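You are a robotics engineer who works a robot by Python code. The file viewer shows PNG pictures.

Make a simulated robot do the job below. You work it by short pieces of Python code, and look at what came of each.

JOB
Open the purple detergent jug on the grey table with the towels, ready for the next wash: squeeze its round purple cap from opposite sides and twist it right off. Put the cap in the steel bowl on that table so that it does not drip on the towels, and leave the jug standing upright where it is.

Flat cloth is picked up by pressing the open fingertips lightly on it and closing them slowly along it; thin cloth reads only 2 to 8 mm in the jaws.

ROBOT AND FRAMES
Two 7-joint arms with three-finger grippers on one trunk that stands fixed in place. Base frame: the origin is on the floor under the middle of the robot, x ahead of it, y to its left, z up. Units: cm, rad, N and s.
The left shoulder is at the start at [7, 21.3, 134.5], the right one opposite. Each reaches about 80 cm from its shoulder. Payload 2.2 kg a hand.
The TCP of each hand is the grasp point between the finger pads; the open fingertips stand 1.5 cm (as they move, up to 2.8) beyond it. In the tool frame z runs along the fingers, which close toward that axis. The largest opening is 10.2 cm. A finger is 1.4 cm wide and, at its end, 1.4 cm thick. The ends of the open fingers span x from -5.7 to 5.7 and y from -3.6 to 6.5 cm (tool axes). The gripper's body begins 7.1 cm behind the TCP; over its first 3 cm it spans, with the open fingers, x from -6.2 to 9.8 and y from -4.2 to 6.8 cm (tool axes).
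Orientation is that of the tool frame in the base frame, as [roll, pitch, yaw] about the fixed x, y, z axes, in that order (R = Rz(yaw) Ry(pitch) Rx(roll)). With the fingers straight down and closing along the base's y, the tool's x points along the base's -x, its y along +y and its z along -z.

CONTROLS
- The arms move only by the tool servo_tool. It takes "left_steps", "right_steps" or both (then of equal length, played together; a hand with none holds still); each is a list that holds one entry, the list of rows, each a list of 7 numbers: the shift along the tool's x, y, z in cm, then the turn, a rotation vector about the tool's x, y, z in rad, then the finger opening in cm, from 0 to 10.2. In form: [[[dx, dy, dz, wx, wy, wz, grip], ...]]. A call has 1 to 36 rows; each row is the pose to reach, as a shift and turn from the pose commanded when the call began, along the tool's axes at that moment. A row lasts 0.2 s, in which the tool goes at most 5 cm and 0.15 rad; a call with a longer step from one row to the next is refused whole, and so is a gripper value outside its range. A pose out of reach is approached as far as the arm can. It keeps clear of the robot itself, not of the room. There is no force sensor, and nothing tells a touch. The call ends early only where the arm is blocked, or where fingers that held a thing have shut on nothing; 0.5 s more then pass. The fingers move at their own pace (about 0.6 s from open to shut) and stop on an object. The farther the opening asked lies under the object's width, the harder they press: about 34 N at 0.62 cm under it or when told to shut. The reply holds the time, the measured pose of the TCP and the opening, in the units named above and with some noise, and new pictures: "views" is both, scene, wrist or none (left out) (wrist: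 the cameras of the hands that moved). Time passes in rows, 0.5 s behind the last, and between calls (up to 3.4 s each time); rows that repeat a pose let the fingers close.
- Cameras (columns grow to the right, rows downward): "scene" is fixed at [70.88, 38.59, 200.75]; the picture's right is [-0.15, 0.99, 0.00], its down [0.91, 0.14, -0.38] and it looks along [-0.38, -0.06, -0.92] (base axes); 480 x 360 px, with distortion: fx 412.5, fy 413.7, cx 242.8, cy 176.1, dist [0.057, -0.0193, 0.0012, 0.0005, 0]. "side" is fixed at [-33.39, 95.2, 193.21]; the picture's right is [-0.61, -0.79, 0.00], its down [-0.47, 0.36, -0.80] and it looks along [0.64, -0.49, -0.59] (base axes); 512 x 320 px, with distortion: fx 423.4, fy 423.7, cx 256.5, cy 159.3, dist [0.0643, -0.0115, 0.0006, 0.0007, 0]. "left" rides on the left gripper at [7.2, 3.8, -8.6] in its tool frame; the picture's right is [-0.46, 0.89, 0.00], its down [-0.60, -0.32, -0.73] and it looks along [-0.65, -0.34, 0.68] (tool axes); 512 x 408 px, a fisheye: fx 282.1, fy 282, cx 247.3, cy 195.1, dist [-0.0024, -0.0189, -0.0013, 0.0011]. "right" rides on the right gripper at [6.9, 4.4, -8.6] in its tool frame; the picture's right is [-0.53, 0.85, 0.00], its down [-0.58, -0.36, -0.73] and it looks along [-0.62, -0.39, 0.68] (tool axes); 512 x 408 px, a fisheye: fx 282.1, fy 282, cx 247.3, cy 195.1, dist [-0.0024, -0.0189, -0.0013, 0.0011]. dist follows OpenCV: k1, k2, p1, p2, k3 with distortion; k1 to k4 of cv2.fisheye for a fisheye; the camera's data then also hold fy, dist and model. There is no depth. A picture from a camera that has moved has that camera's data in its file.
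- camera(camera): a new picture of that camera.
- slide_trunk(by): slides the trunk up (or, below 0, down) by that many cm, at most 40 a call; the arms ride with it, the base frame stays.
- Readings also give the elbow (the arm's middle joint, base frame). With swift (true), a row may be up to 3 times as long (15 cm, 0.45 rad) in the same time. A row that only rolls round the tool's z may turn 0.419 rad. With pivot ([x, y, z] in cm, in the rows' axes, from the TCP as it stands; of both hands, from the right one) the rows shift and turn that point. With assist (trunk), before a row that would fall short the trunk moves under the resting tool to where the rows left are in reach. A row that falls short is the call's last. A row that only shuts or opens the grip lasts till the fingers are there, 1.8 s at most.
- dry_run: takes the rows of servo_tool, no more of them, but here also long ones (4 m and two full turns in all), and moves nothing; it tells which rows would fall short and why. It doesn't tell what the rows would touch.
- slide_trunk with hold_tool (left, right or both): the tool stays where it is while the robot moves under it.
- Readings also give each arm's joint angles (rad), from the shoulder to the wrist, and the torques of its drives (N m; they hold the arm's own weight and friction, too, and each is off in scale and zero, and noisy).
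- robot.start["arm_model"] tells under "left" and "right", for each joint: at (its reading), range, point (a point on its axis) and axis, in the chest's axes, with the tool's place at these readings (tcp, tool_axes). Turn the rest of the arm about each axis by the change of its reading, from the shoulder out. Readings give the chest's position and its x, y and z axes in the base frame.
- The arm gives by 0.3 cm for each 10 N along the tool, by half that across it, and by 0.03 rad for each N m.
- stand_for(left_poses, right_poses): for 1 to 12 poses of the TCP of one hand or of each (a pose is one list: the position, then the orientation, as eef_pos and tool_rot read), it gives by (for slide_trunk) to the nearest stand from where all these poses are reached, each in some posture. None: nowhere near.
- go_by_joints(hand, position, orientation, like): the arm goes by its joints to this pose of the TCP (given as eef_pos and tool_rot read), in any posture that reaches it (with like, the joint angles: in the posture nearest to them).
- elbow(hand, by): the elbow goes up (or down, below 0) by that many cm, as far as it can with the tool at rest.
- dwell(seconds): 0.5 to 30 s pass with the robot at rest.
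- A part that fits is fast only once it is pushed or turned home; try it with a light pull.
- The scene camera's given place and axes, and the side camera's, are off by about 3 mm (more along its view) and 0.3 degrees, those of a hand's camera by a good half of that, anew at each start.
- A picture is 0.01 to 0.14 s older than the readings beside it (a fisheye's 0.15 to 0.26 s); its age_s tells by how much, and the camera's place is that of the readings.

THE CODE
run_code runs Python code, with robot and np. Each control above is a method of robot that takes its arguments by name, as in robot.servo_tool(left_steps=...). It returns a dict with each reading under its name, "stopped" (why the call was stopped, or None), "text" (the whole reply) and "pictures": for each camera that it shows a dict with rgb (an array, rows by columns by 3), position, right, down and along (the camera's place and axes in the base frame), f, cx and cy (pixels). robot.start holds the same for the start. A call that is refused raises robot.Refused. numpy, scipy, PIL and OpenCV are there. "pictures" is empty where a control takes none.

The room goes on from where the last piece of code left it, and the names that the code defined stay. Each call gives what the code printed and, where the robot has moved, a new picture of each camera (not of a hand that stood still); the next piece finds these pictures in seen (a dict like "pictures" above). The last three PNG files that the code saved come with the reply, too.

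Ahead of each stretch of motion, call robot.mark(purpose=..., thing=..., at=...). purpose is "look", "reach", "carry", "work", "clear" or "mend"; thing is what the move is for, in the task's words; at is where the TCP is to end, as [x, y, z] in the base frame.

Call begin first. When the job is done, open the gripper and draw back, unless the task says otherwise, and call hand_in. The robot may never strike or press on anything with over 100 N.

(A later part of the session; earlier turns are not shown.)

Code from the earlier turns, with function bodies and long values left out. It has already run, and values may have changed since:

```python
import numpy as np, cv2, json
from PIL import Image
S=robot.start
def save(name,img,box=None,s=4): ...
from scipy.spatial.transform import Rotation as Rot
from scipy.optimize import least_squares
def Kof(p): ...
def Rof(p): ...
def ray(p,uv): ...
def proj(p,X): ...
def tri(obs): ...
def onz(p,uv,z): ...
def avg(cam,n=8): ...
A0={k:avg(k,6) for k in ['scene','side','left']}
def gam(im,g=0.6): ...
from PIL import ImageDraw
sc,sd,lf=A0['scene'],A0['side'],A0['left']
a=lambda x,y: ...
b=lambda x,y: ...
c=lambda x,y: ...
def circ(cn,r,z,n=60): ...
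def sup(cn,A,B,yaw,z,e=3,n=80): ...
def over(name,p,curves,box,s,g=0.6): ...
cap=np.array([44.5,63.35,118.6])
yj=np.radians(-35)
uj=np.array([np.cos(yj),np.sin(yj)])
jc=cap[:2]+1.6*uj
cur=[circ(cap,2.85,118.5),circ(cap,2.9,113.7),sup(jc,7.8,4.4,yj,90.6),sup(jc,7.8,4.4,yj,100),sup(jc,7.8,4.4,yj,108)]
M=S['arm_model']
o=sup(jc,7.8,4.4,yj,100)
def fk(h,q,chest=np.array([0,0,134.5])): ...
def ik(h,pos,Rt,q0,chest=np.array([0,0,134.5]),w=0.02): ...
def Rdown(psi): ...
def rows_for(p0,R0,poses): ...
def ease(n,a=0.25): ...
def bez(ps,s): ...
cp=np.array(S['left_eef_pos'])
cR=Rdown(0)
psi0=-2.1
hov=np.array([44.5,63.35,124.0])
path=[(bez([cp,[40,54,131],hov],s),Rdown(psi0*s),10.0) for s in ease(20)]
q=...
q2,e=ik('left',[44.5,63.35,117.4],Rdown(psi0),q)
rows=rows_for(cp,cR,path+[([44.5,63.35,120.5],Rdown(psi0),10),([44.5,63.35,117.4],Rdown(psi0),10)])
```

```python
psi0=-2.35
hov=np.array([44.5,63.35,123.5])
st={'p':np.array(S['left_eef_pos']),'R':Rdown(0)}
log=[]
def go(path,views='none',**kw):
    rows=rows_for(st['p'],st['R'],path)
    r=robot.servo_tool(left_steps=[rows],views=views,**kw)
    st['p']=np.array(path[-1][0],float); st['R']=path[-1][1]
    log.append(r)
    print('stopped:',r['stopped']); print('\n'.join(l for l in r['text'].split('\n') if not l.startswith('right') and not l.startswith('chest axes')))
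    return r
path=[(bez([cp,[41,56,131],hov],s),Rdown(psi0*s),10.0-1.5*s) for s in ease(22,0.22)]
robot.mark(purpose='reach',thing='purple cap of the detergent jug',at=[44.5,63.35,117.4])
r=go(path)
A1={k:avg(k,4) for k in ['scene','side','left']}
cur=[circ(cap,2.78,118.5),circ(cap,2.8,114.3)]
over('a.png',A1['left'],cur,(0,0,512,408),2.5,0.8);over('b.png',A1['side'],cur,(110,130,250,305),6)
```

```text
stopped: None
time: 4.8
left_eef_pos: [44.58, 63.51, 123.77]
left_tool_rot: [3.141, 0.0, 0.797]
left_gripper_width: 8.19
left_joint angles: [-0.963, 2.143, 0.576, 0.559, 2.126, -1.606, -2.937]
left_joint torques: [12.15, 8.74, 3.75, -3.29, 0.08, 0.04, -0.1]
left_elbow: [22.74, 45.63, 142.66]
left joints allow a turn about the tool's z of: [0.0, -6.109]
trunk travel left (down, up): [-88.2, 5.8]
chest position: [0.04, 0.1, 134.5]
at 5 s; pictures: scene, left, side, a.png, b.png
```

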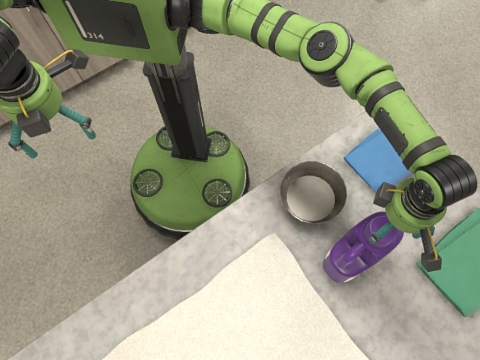

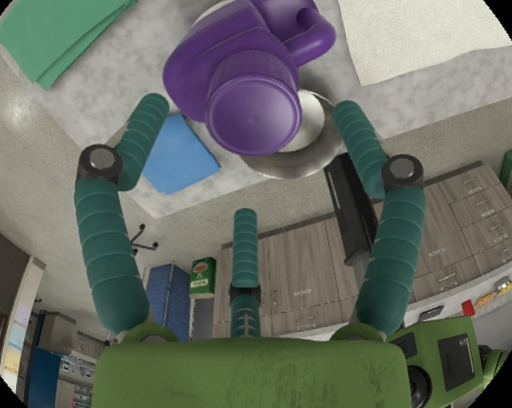

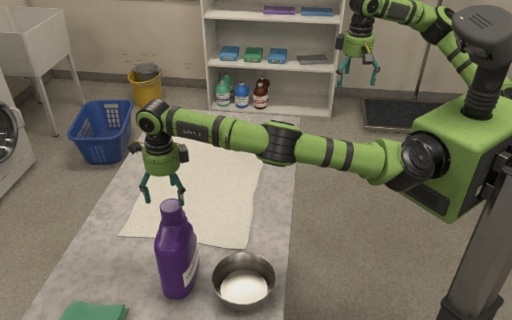

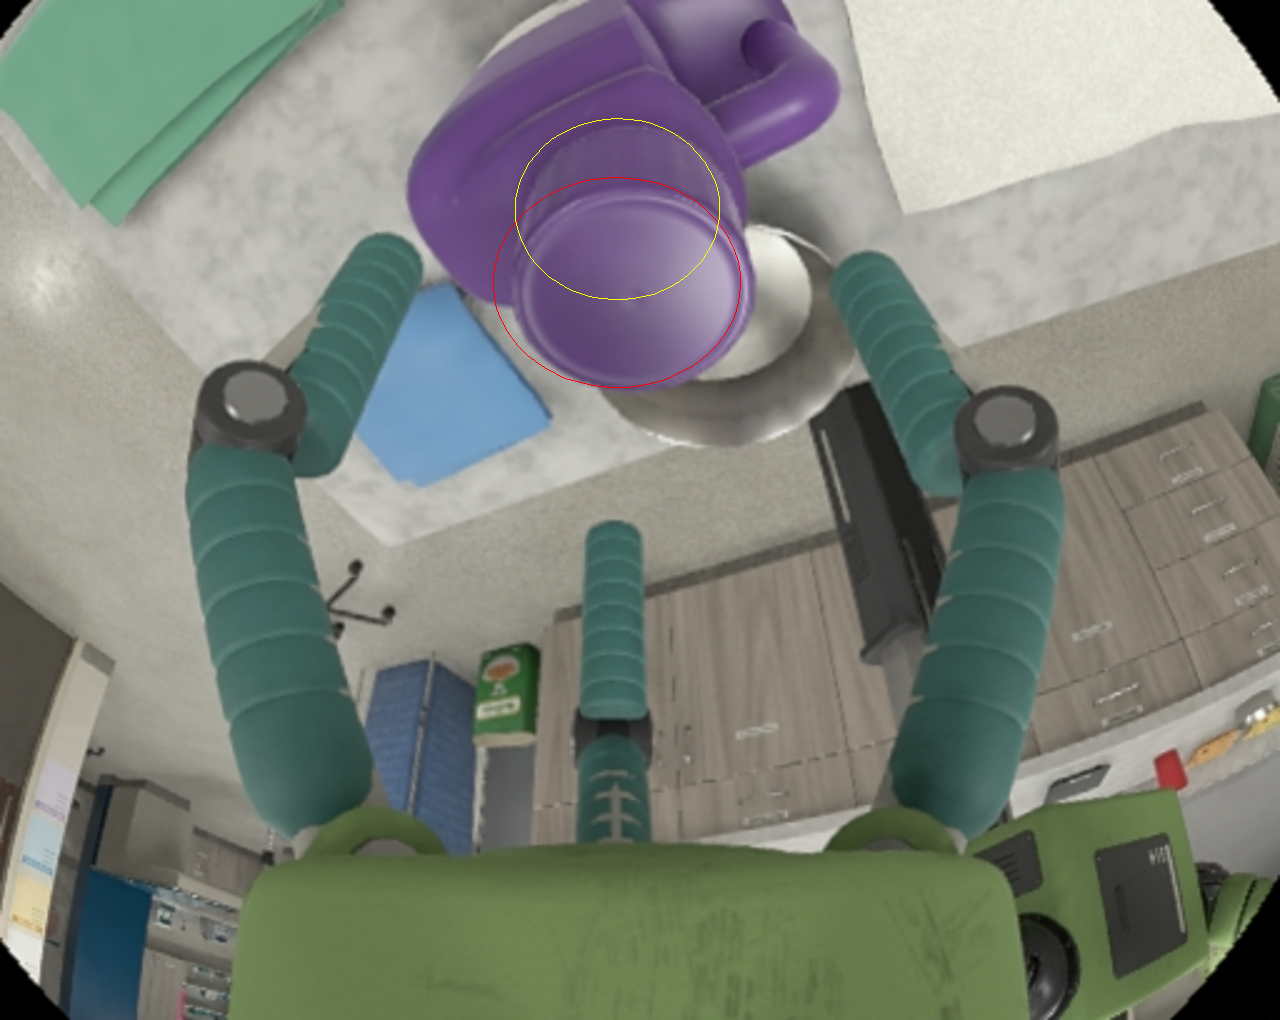

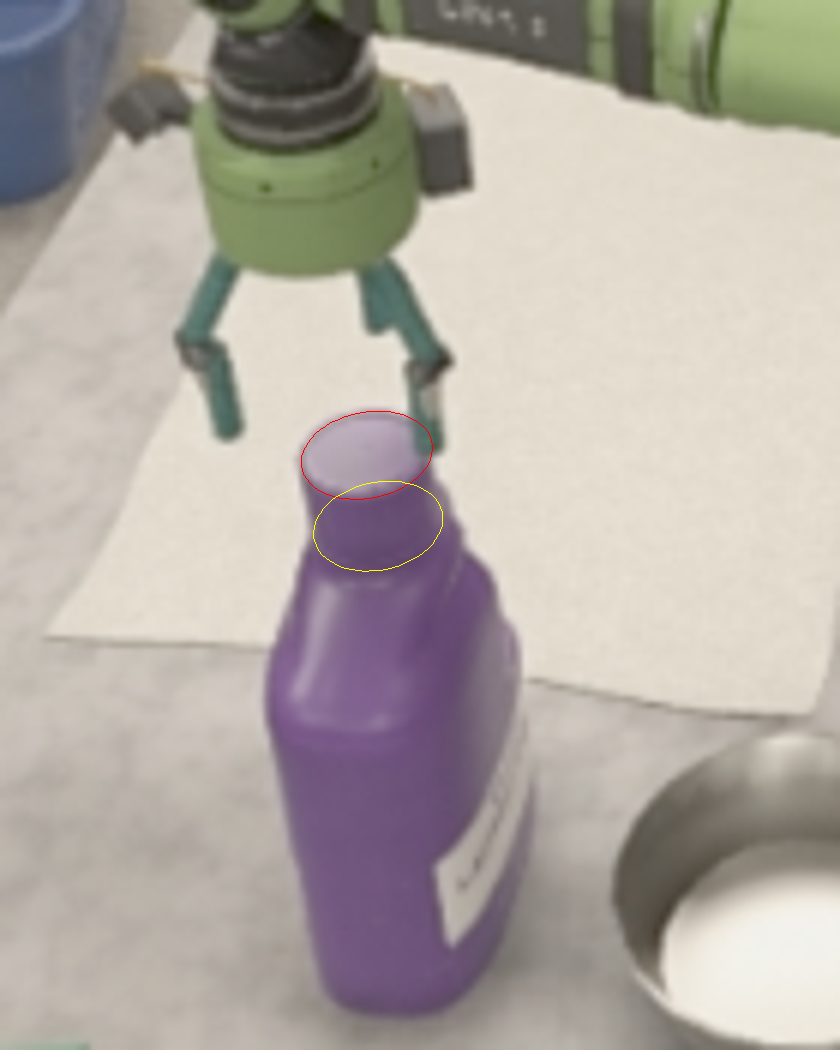

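```python
l1=A1['left']
print(l1['position'],l1['along'])
save('a.png',gam(l1['rgb'],0.7),(190,30,320,170),8)
print(tri([(l1,(634/2.5-.5,289/2.5-.5)),(sc,a(690,291)),(sd,b(322,141)),(lf,c(898,583))]))
print(tri([(l1,(634/2.5-.5,295/2.5-.5)),(lf,c(898,583))]))
for z in [117.9,118.2,118.5]:
    pts=onz(l1,np.array([(513,292),(756,290),(634,188),(634,390)])/2.5-.5,z); print(z,pts.round(2),np.linalg.norm(pts[0]-pts[1]),np.linalg.norm(pts[2]-pts[3]))
```

```text
[ 52.34  65.83 132.19] [-0.6962 -0.2251 -0.6816]
(array([ 44.6 ,  63.2 , 118.42]), [array([-3.7, -0.4]), array([-1.3,  0.7]), array([ 0.8, -0.2]), array([ 1.4, -0.1])])
(array([ 44.52,  62.92, 118.43]), [array([ 0.6, -0.3]), array([ 0.2, -0.1])])
117.9 [[ 43.44  65.58 117.9 ]
 [ 45.27  60.17 117.9 ]
 [ 46.79  63.71 117.9 ]
 [ 41.45  61.91 117.9 ]] 5.714478448826394 5.634870779436112
118.2 [[ 43.63  65.58 118.2 ]
 [ 45.42  60.28 118.2 ]
 [ 46.91  63.75 118.2 ]
 [ 41.68  61.99 118.2 ]] 5.594510391818149 5.516573982107158
118.5 [[ 43.81  65.59 118.5 ]
 [ 45.57  60.4  118.5 ]
 [ 47.03  63.8  118.5 ]
 [ 41.91  62.08 118.5 ]] 5.474542334809903 5.398277184778195
at 5 s; pictures: a.png
```

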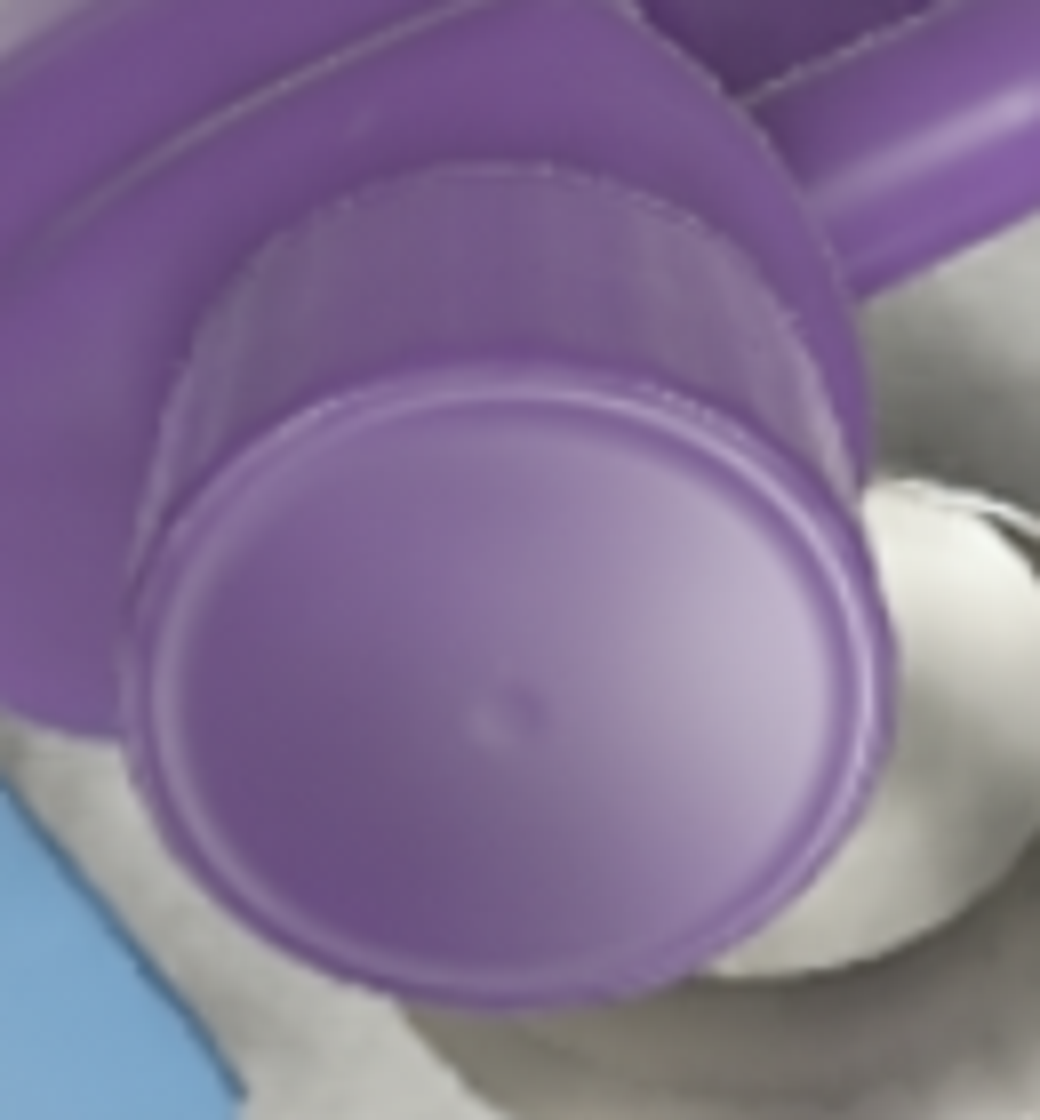

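```python
def pose(r): return np.array(r['left_eef_pos']),Rot.from_euler('xyz',r['left_tool_rot']).as_matrix()
p1,R1=pose(r)
print('cam in tool',R1.T@(l1['position']-p1))
# fingertip ball centres in the picture
tips=np.array([(386,270),(868,288),(614,547)])/2.5-.5
D=ray(l1,tips)@R1
C=R1.T@(l1['position']-p1)
ang=np.radians([-30,90,210])
def f(x):
    out=[]
    for d,an in zip(D,ang):
        X=C+d*(x[0]-C[2])/d[2]; out+=list(X[:2]-x[2:4]-x[1]*np.array([np.cos(an),np.sin(an)]))
    return np.r_[out,(x[1]-(8.19/2+0.7))]
s=least_squares(f,[1.5,4.8,0,0]);print(s.x,s.fun.round(2), 'axis offset in base',R1@np.r_[s.x[2:],0])
print(onz(l1,(252.9,119),118.35))
for z in [114,114.3,114.6]: print(z,onz(l1,(190+510/8-.5,30+160/8-.5),z)-np.array([44.5,62.95,0]))
```

```text
cam in tool [ 7.08252933  3.93408328 -8.41766993]
[ 1.81539766  4.79376806 -0.16448002  0.19830067] [ 0.    0.05  0.03 -0.02 -0.03 -0.03 -0.  ] axis offset in base [ 2.68892676e-02 -2.56229945e-01  1.17523596e-04]
[ 44.34948126  62.90877013 118.35      ]
114 [  2.54178568   0.75612261 114.        ]
114.3 [  2.6291669    0.79115082 114.3       ]
114.6 [  2.71654811   0.82617904 114.6       ]
at 5 s; pictures: none, as the robot has not moved
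```

```python
G=np.array([44.35,63.05,117.8])
p0=st['p'].copy()
path=[(bez([p0,[G[0],G[1],121],G],s),Rdown(psi0),8.5) for s in ease(6,0.35)]+[(G,Rdown(psi0),4.0)]
robot.mark(purpose='reach',thing='purple cap of the detergent jug',at=list(G))
r=go(path)
A2={k:avg(k,4) for k in ['scene','side','left']}
save('a.png',gam(A2['left']['rgb'],0.8),None,2.5);save('b.png',gam(A2['side']['rgb']),(110,130,250,305),6)
```

```text
stopped: None
time: 7.2
left_eef_pos: [44.46, 63.02, 117.77]
left_tool_rot: [3.138, 0.0, 0.796]
left_gripper_width: 5.32
left_joint angles: [-0.998, 2.059, 0.571, 0.731, 2.105, -1.457, -2.859]
left_joint torques: [12.07, 6.26, 2.88, -3.72, -0.71, 0.0, -0.03]
left_elbow: [21.53, 47.41, 141.07]
left joints allow a turn about the tool's z of: [0.175, -5.934]
trunk travel left (down, up): [-88.2, 5.8]
chest position: [0.06, -0.13, 134.43]
at 7 s; pictures: scene, left, side, a.png, b.png
```

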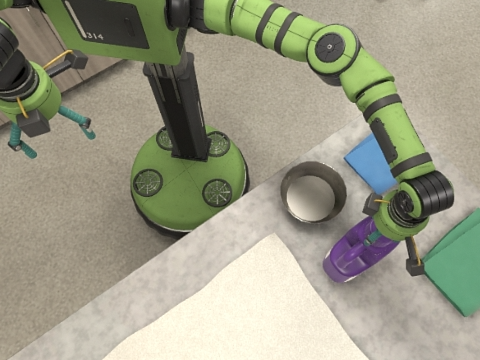

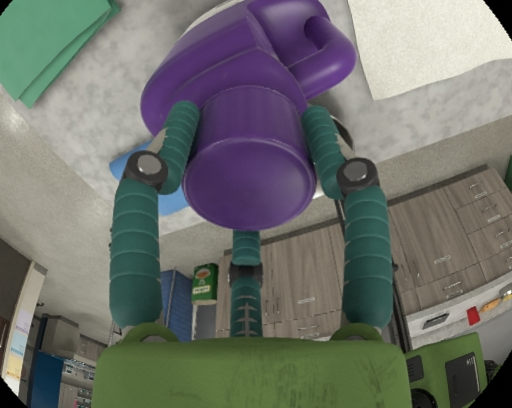

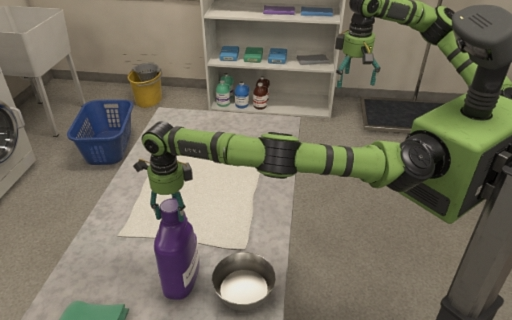

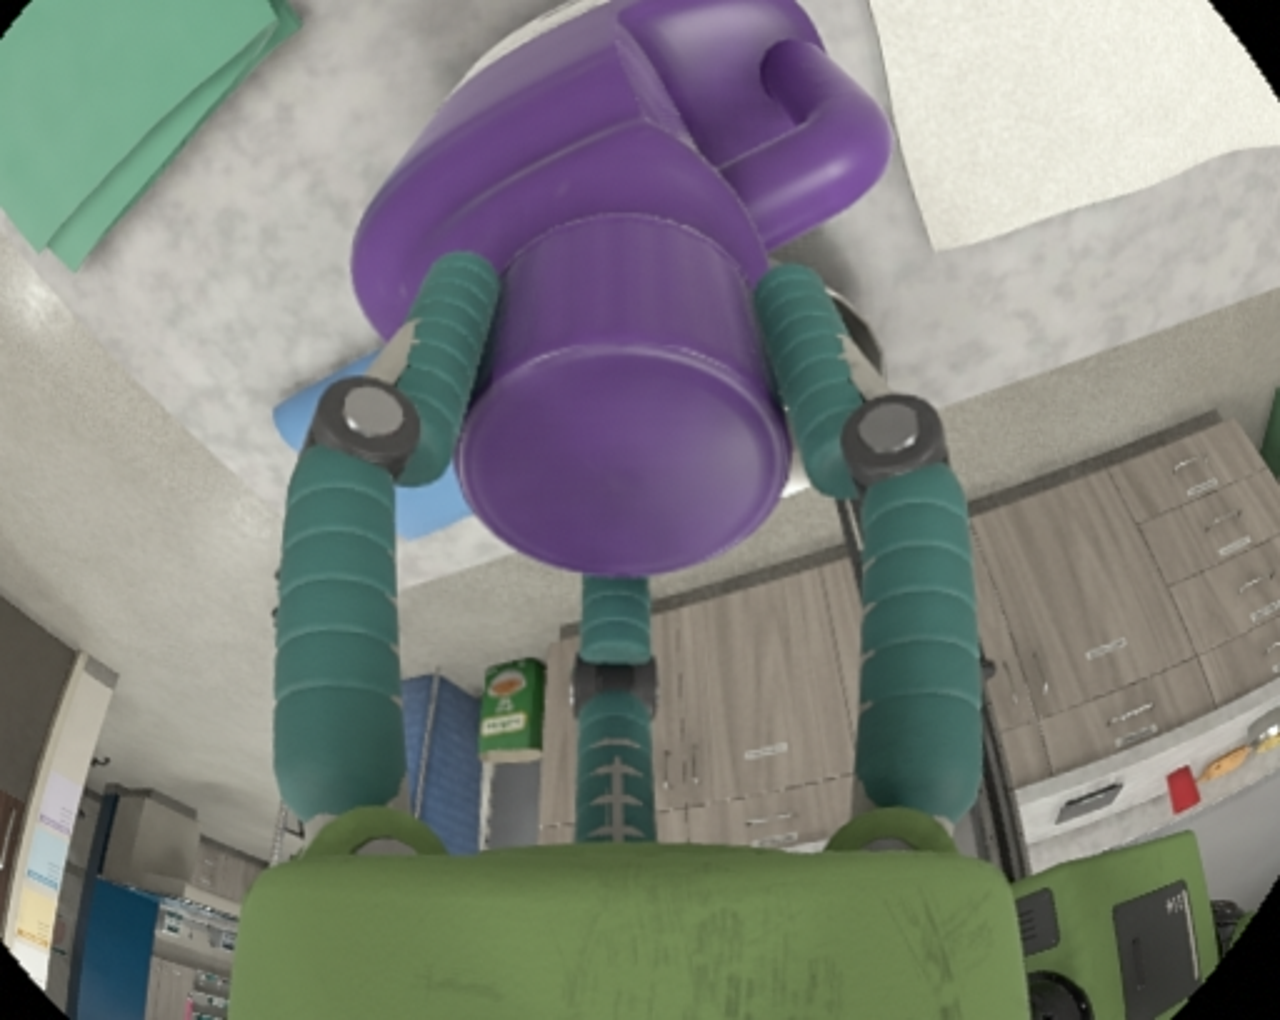

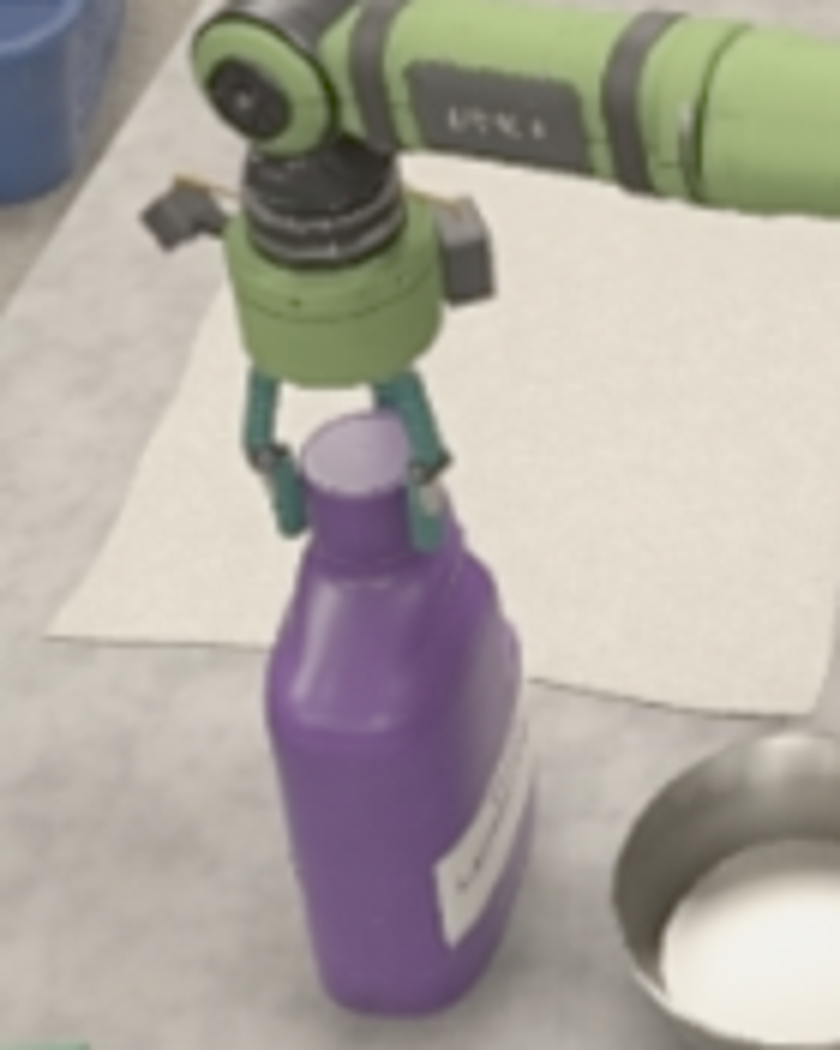

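```python
robot.mark(purpose='work',thing='purple cap of the detergent jug',at=list(G))
path=[(G+[0,0,-dz],Rdown(psi0+dp),4.0) for dz,dp in [(0.35,0.0),(0.55,0.02),(0.55,0.08),(0.55,0.17),(0.55,0.26)]]
r=go(path)
A3={k:avg(k,4) for k in ['scene','side','left']}
def pair(name,imgs,box,s,g=0.6):
    x0,y0,x1,y1=box; save(name,np.hstack([gam(i[y0:y1,x0:x1],g) for i in imgs]),None,s)
pair('a.png',[A2['scene']['rgb'],A3['scene']['rgb']],(315,190,435,295),6)
pair('b.png',[A2['side']['rgb'],A3['side']['rgb']],(135,170,215,305),7)
pair('c.png',[A2['left']['rgb'],A3['left']['rgb']],(120,0,380,240),3)
```

```text
stopped: None
time: 8.7
left_eef_pos: [44.24, 62.85, 117.9]
left_tool_rot: [3.138, -0.006, 1.035]
left_gripper_width: 5.32
left_joint angles: [-0.997, 2.061, 0.555, 0.733, 2.115, -1.449, -2.623]
left_joint torques: [7.7, 5.82, 2.55, -2.14, 0.2, 0.37, 0.43]
left_elbow: [21.53, 47.41, 141.07]
left joints allow a turn about the tool's z of: [0.349, -5.76]
trunk travel left (down, up): [-88.2, 5.8]
chest position: [-0.23, -0.16, 134.39]
at 9 s; pictures: scene, left, side, a.png, b.png, c.png
```

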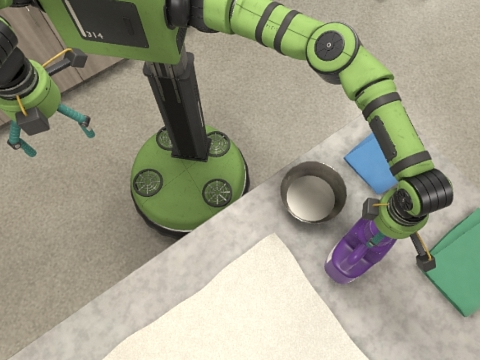

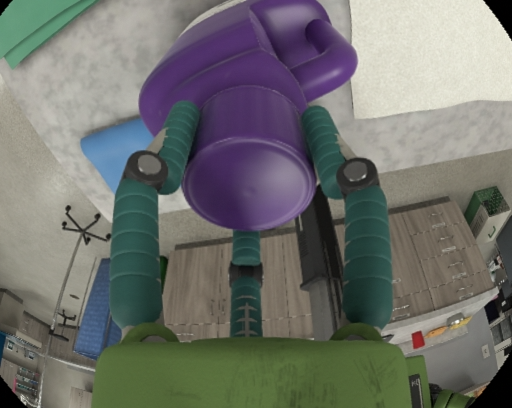

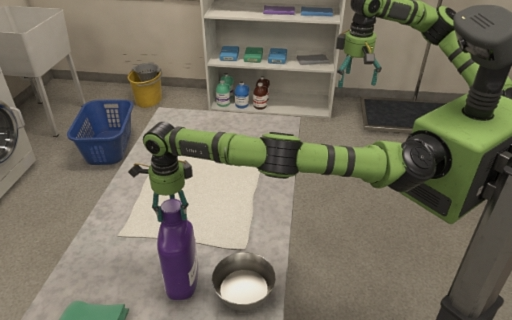

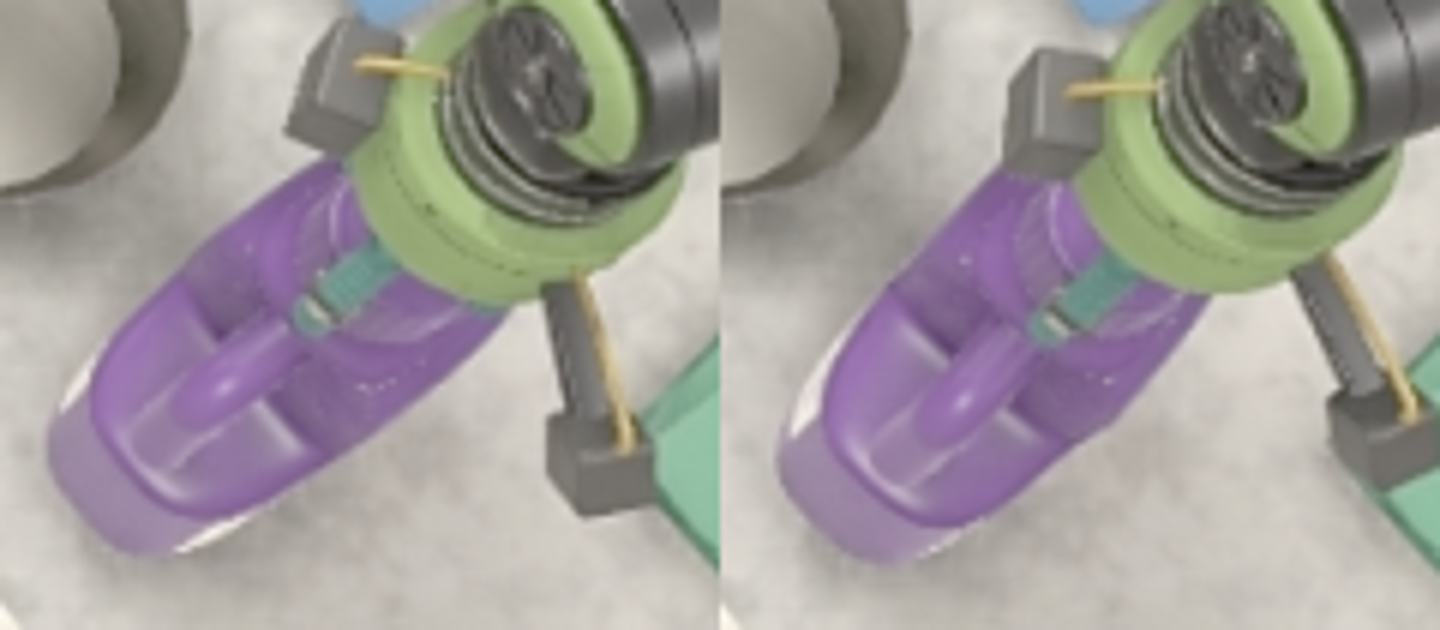

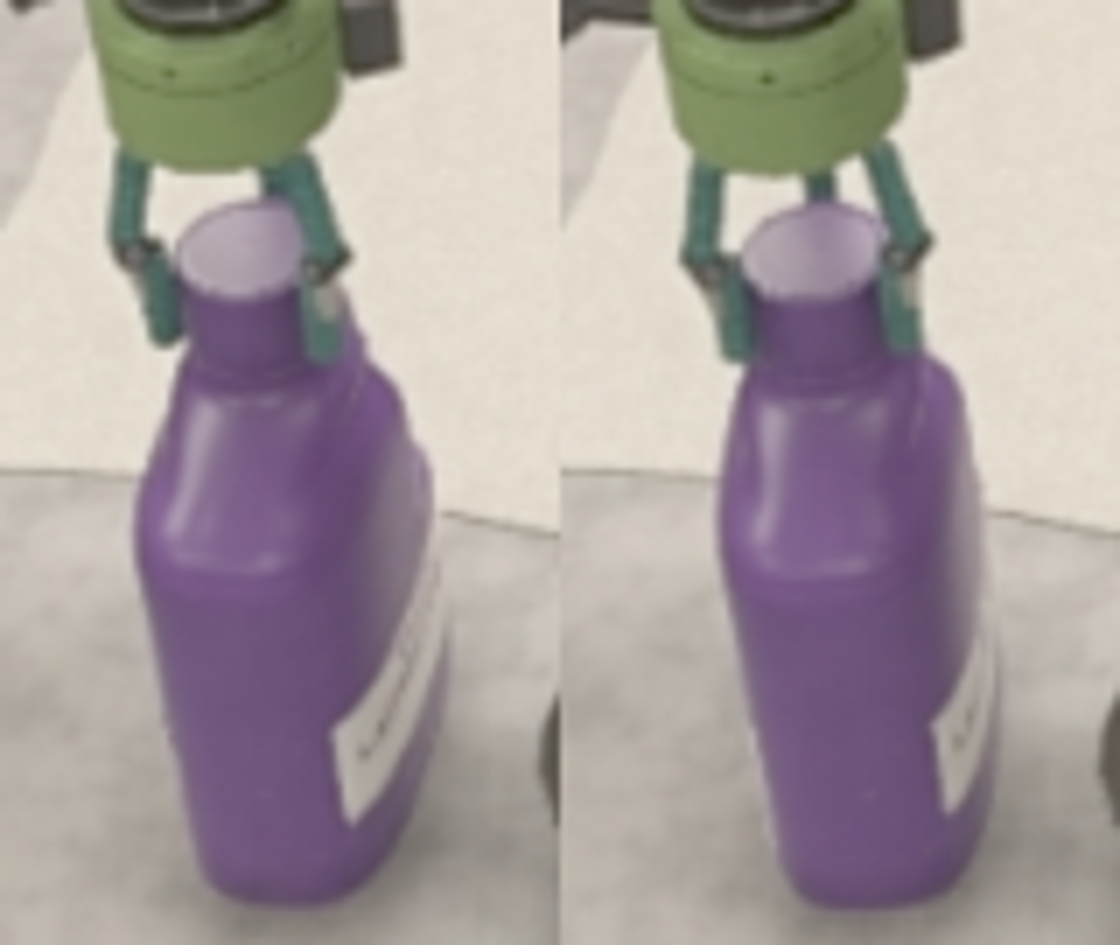

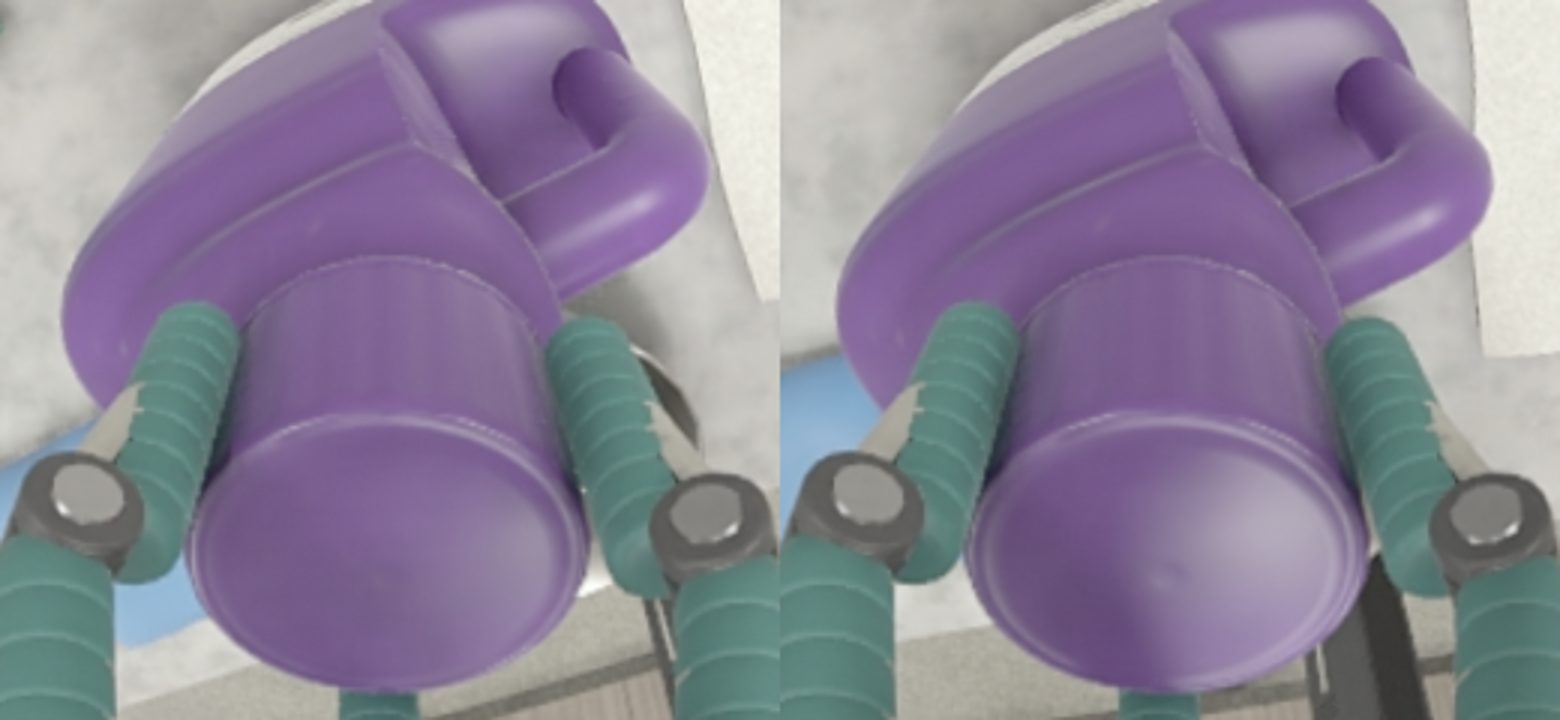

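```python
def jac(h,q):
    p,R,_=fk(h,q); J=np.zeros((6,7))
    for i in range(7):
        d=np.zeros(7);d[i]=1e-4; p2,R2,_=fk(h,q+d); J[:3,i]=(p2-p)/100/1e-4; J[3:,i]=Rot.from_matrix(R2@R.T).as_rotvec()/1e-4
    return J
for x in [S]+log: print(x['chest position'],x['chest axes'],x['right_eef_pos'], fk('left',np.array(x['left_joint angles']))[0].round(2))
t0=np.array(log[0]['left_joint torques'])
def wrench(x,t0=t0):
    J=jac('left',np.array(x['left_joint angles'])); dt=np.array(x['left_joint torques'])-t0
    W=np.diag(1/np.array([.6,.6,.4,.4,.12,.12,.05]))
    Aa=np.vstack([W@J.T,np.diag([1/10,1/10,1/60,1/.5,1/.5,1/3])])
    return np.linalg.lstsq(Aa,np.r_[W@dt,np.zeros(6)],rcond=None)[0].round(2)
for x in log[1:]: print('wrench',wrench(x))
def tcp_from_cam(p):
    Rc=np.array([[-0.4626,0.8866,0],[-0.6042,-0.3152,-0.732],[-0.6489,-0.3386,0.681]])
    R=Rof(p).T@Rc; return (p['position']-R@np.array([7.2,3.8,-8.6])).round(2)
for A in [A1,A2,A3]: print(tcp_from_cam(A['left']))
print([robot.camera(camera='left')['pictures']['left']['position'] for i in range(3)])
print(robot.camera(camera='left')['text'])
```

```text
[0.03, 0.1, 134.51] [[1.0, 0.0004, 0.0], [-0.0004, 1.0, 0.0], [0.0, 0.0, 1.0]] [41.29, 1.21, 137.59] [ 29.6   34.48 141.51]
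[0.04, 0.1, 134.5] [[1.0, 0.0, -0.0001], [0.0, 1.0, 0.0], [0.0001, 0.0, 1.0]] [41.31, 1.21, 137.59] [ 44.58  63.31 123.75]
[0.06, -0.13, 134.43] [[1.0, 0.0, -0.0004], [0.0, 1.0, 0.0005], [0.0004, -0.0005, 1.0]] [41.34, 1.08, 137.74] [ 44.46  63.05 117.91]
[-0.23, -0.16, 134.39] [[1.0, 0.0, 0.0014], [0.0, 1.0, 0.002], [-0.0014, -0.002, 1.0]] [41.1, 0.96, 137.89] [ 44.41  63.11 117.7 ]
wrench [-3.09  2.43 -0.84  0.11 -0.24  0.07]
wrench [  1.53   0.51 -11.61  -0.02  -0.02   0.53]
[ 44.59  63.36 123.59]
[ 44.61  63.08 117.76]
[ 44.32  62.99 117.84]
[array([ 51.22,  67.18, 126.5 ]), array([ 51.22,  67.18, 126.5 ]), array([ 51.22,  67.18, 126.5 ])]
taken
at 9 s; pictures: none, as the robot has not moved
```

```python
out=np.array([0.575,0.818,0])
def pressed(dz): return G+np.array([0,0,-dz])+out*0.42*dz
robot.mark(purpose='mend',thing='purple detergent jug',at=list(G))
path=[(G+[0,0,-dz],Rdown(psi0+dp),4.0) for dz,dp in [(0.1,0.22),(0,0.13),(0,0.04),(0,-0.02)]]
r=go(path)
robot.mark(purpose='work',thing='purple cap of the detergent jug',at=list(G))
path=[(pressed(dz),Rdown(psi0+dp),4.0) for dz,dp in [(0.5,-0.01),(1.1,-0.01),(1.6,0),(1.8,0.02),(1.8,0.08),(1.8,0.17),(1.8,0.26)]]
r=go(path); print(wrench(r),r['chest axes'])
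A4={k:avg(k,4) for k in ['scene','side','left']}
pair('a.png',[A2['scene']['rgb'],A4['scene']['rgb']],(315,190,435,295),6)
pair('b.png',[A2['side']['rgb'],A4['side']['rgb']],(135,170,215,305),7)
pair('c.png',[A2['left']['rgb'],A4['left']['rgb']],(120,0,380,240),3)
```

```text
stopped: None
time: 10.0
left_eef_pos: [44.25, 63.08, 117.87]
left_tool_rot: [3.138, -0.003, 0.785]
left_gripper_width: 5.32
left_joint angles: [-0.991, 2.049, 0.578, 0.744, 2.091, -1.457, -2.864]
left_joint torques: [11.49, 7.05, 3.7, -1.71, -0.06, -0.25, -0.31]
left_elbow: [20.96, 47.45, 140.82]
left joints allow a turn about the tool's z of: [0.0, -6.109]
trunk travel left (down, up): [-88.2, 5.8]
chest position: [-0.02, -0.09, 134.43]
stopped: None
time: 12.0
left_eef_pos: [44.42, 62.86, 117.79]
left_tool_rot: [3.138, -0.003, 1.026]
left_gripper_width: 5.32
left_joint angles: [-1.089, 2.098, 0.597, 0.625, 2.159, -1.464, -2.684]
left_joint torques: [2.27, 0.91, 0.02, 0.95, 0.21, 1.72, 0.49]
left_elbow: [22.67, 46.38, 139.75]
left joints allow a turn about the tool's z of: [0.349, -5.76]
trunk travel left (down, up): [-88.2, 5.8]
chest position: [-0.45, -0.66, 134.39]
[  3.38   3.92 -32.68  -0.07  -0.72   0.59] [[1.0, 0.0, 0.0042], [0.0, 1.0, 0.0053], [-0.0042, -0.0053, 1.0]]
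at 12 s; pictures: scene, right, side, a.png, b.png, c.png
```

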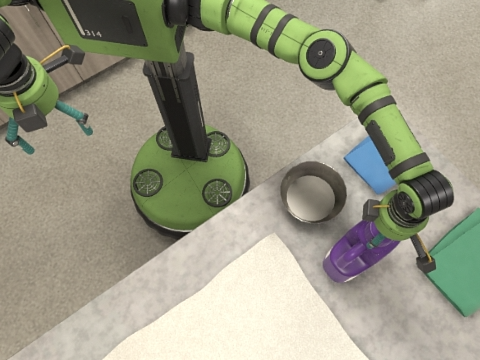

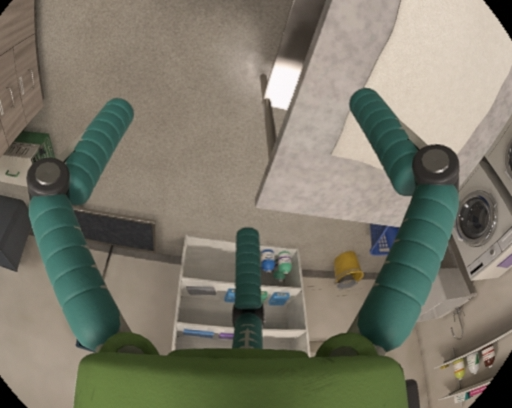

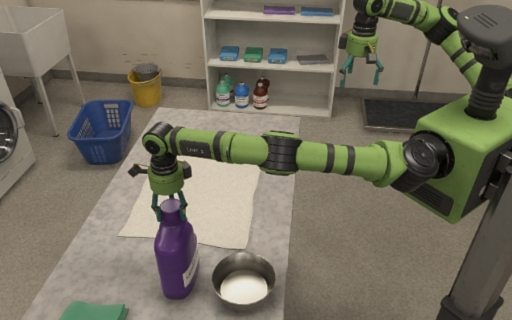

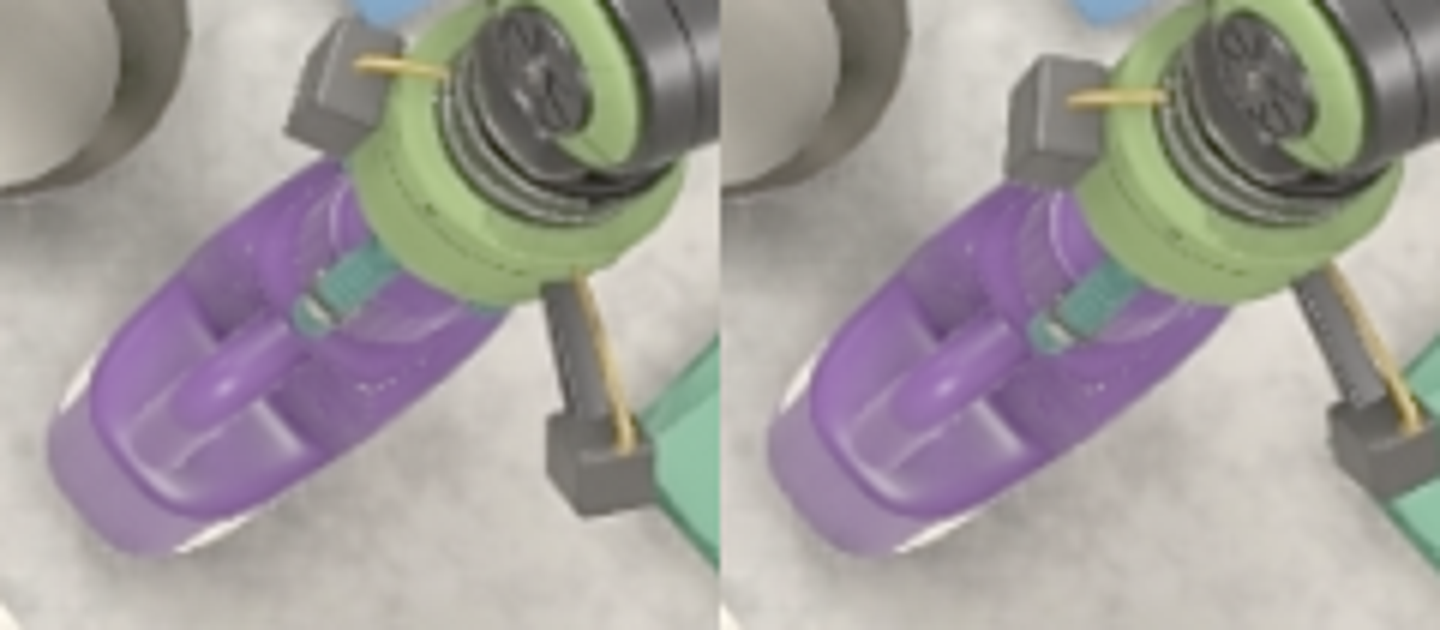

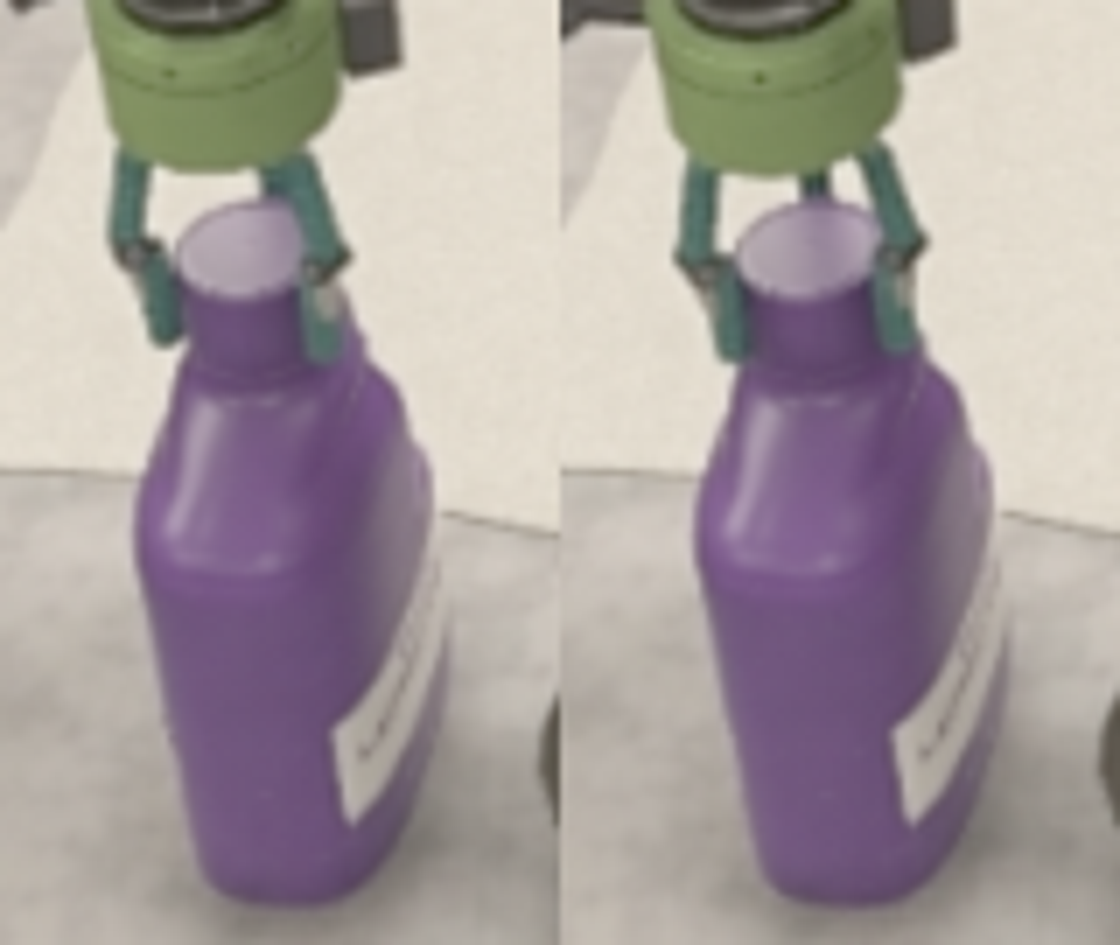

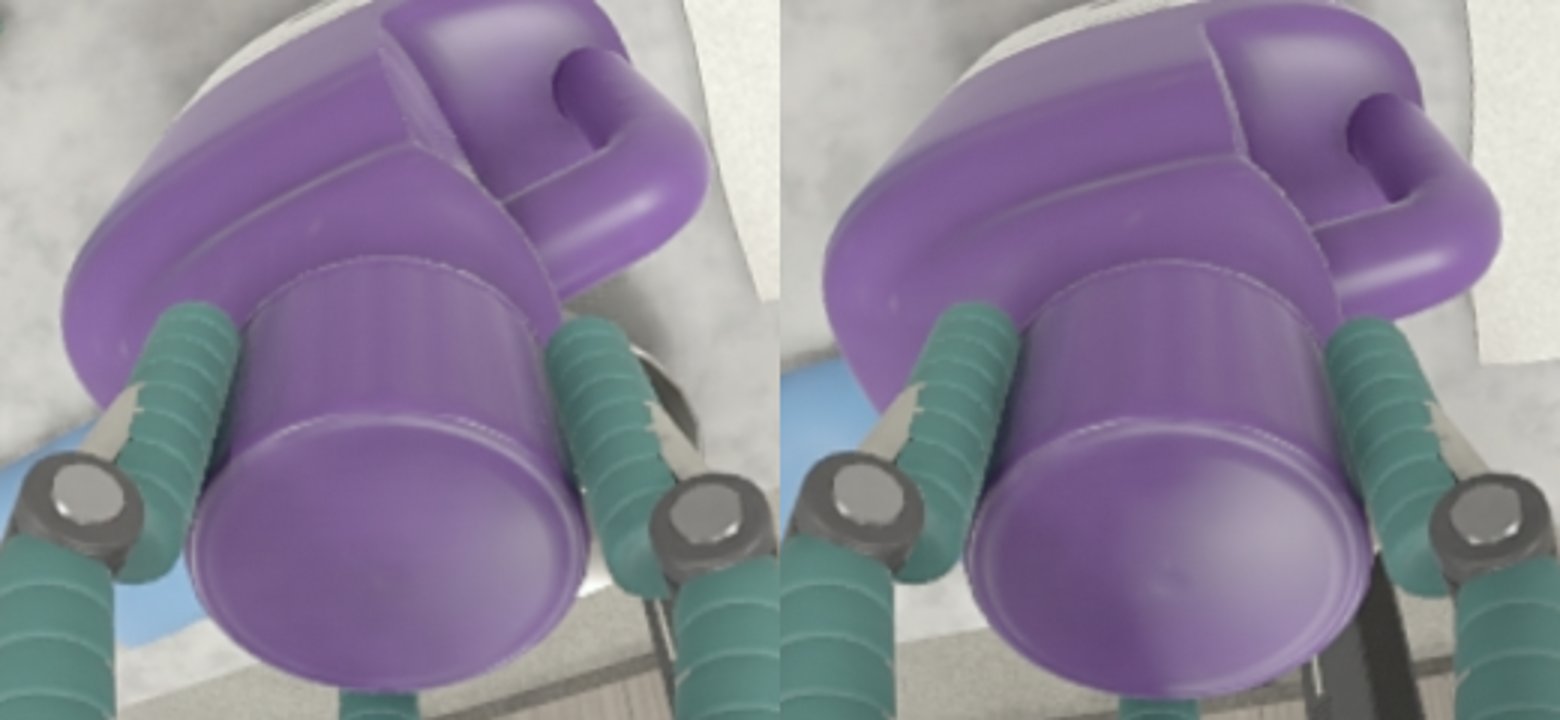

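```python
path=[(pressed(1.8),Rdown(psi0+0.26+1.14*s),4.0) for s in ease(7,0.25)]
r=go(path); print(wrench(r),r['chest axes'])
A5={k:avg(k,4) for k in ['scene','side','left']}
pair('a.png',[A2['scene']['rgb'],A5['scene']['rgb']],(315,190,435,295),6)
pair('b.png',[A2['side']['rgb'],A5['side']['rgb']],(135,170,215,305),7)
pair('c.png',[A4['left']['rgb'],A5['left']['rgb']],(120,0,380,240),3)
print(tcp_from_cam(A4['left']),tcp_from_cam(A5['left']))
```

```text
stopped: None
time: 13.9
left_eef_pos: [44.55, 63.09, 117.76]
left_tool_rot: [3.135, 0.001, 2.188]
left_gripper_width: 5.32
left_joint angles: [-1.049, 2.126, 0.45, 0.634, 2.272, -1.429, -1.545]
left_joint torques: [1.1, 1.42, -0.5, 0.37, -0.04, 1.34, 0.03]
left_elbow: [22.78, 46.16, 140.62]
left joints allow a turn about the tool's z of: [1.396, -4.712]
trunk travel left (down, up): [-88.2, 5.8]
chest position: [-0.47, -0.63, 134.49]
[  2.72   6.08 -31.15  -0.43  -0.39   0.14] [[1.0, 0.0, 0.0041], [0.0, 1.0, 0.0053], [-0.0041, -0.0053, 1.0]]
[ 44.7   63.08 117.73] [ 44.59  63.07 117.74]
at 14 s; pictures: scene, left, side, a.png, b.png, c.png
```

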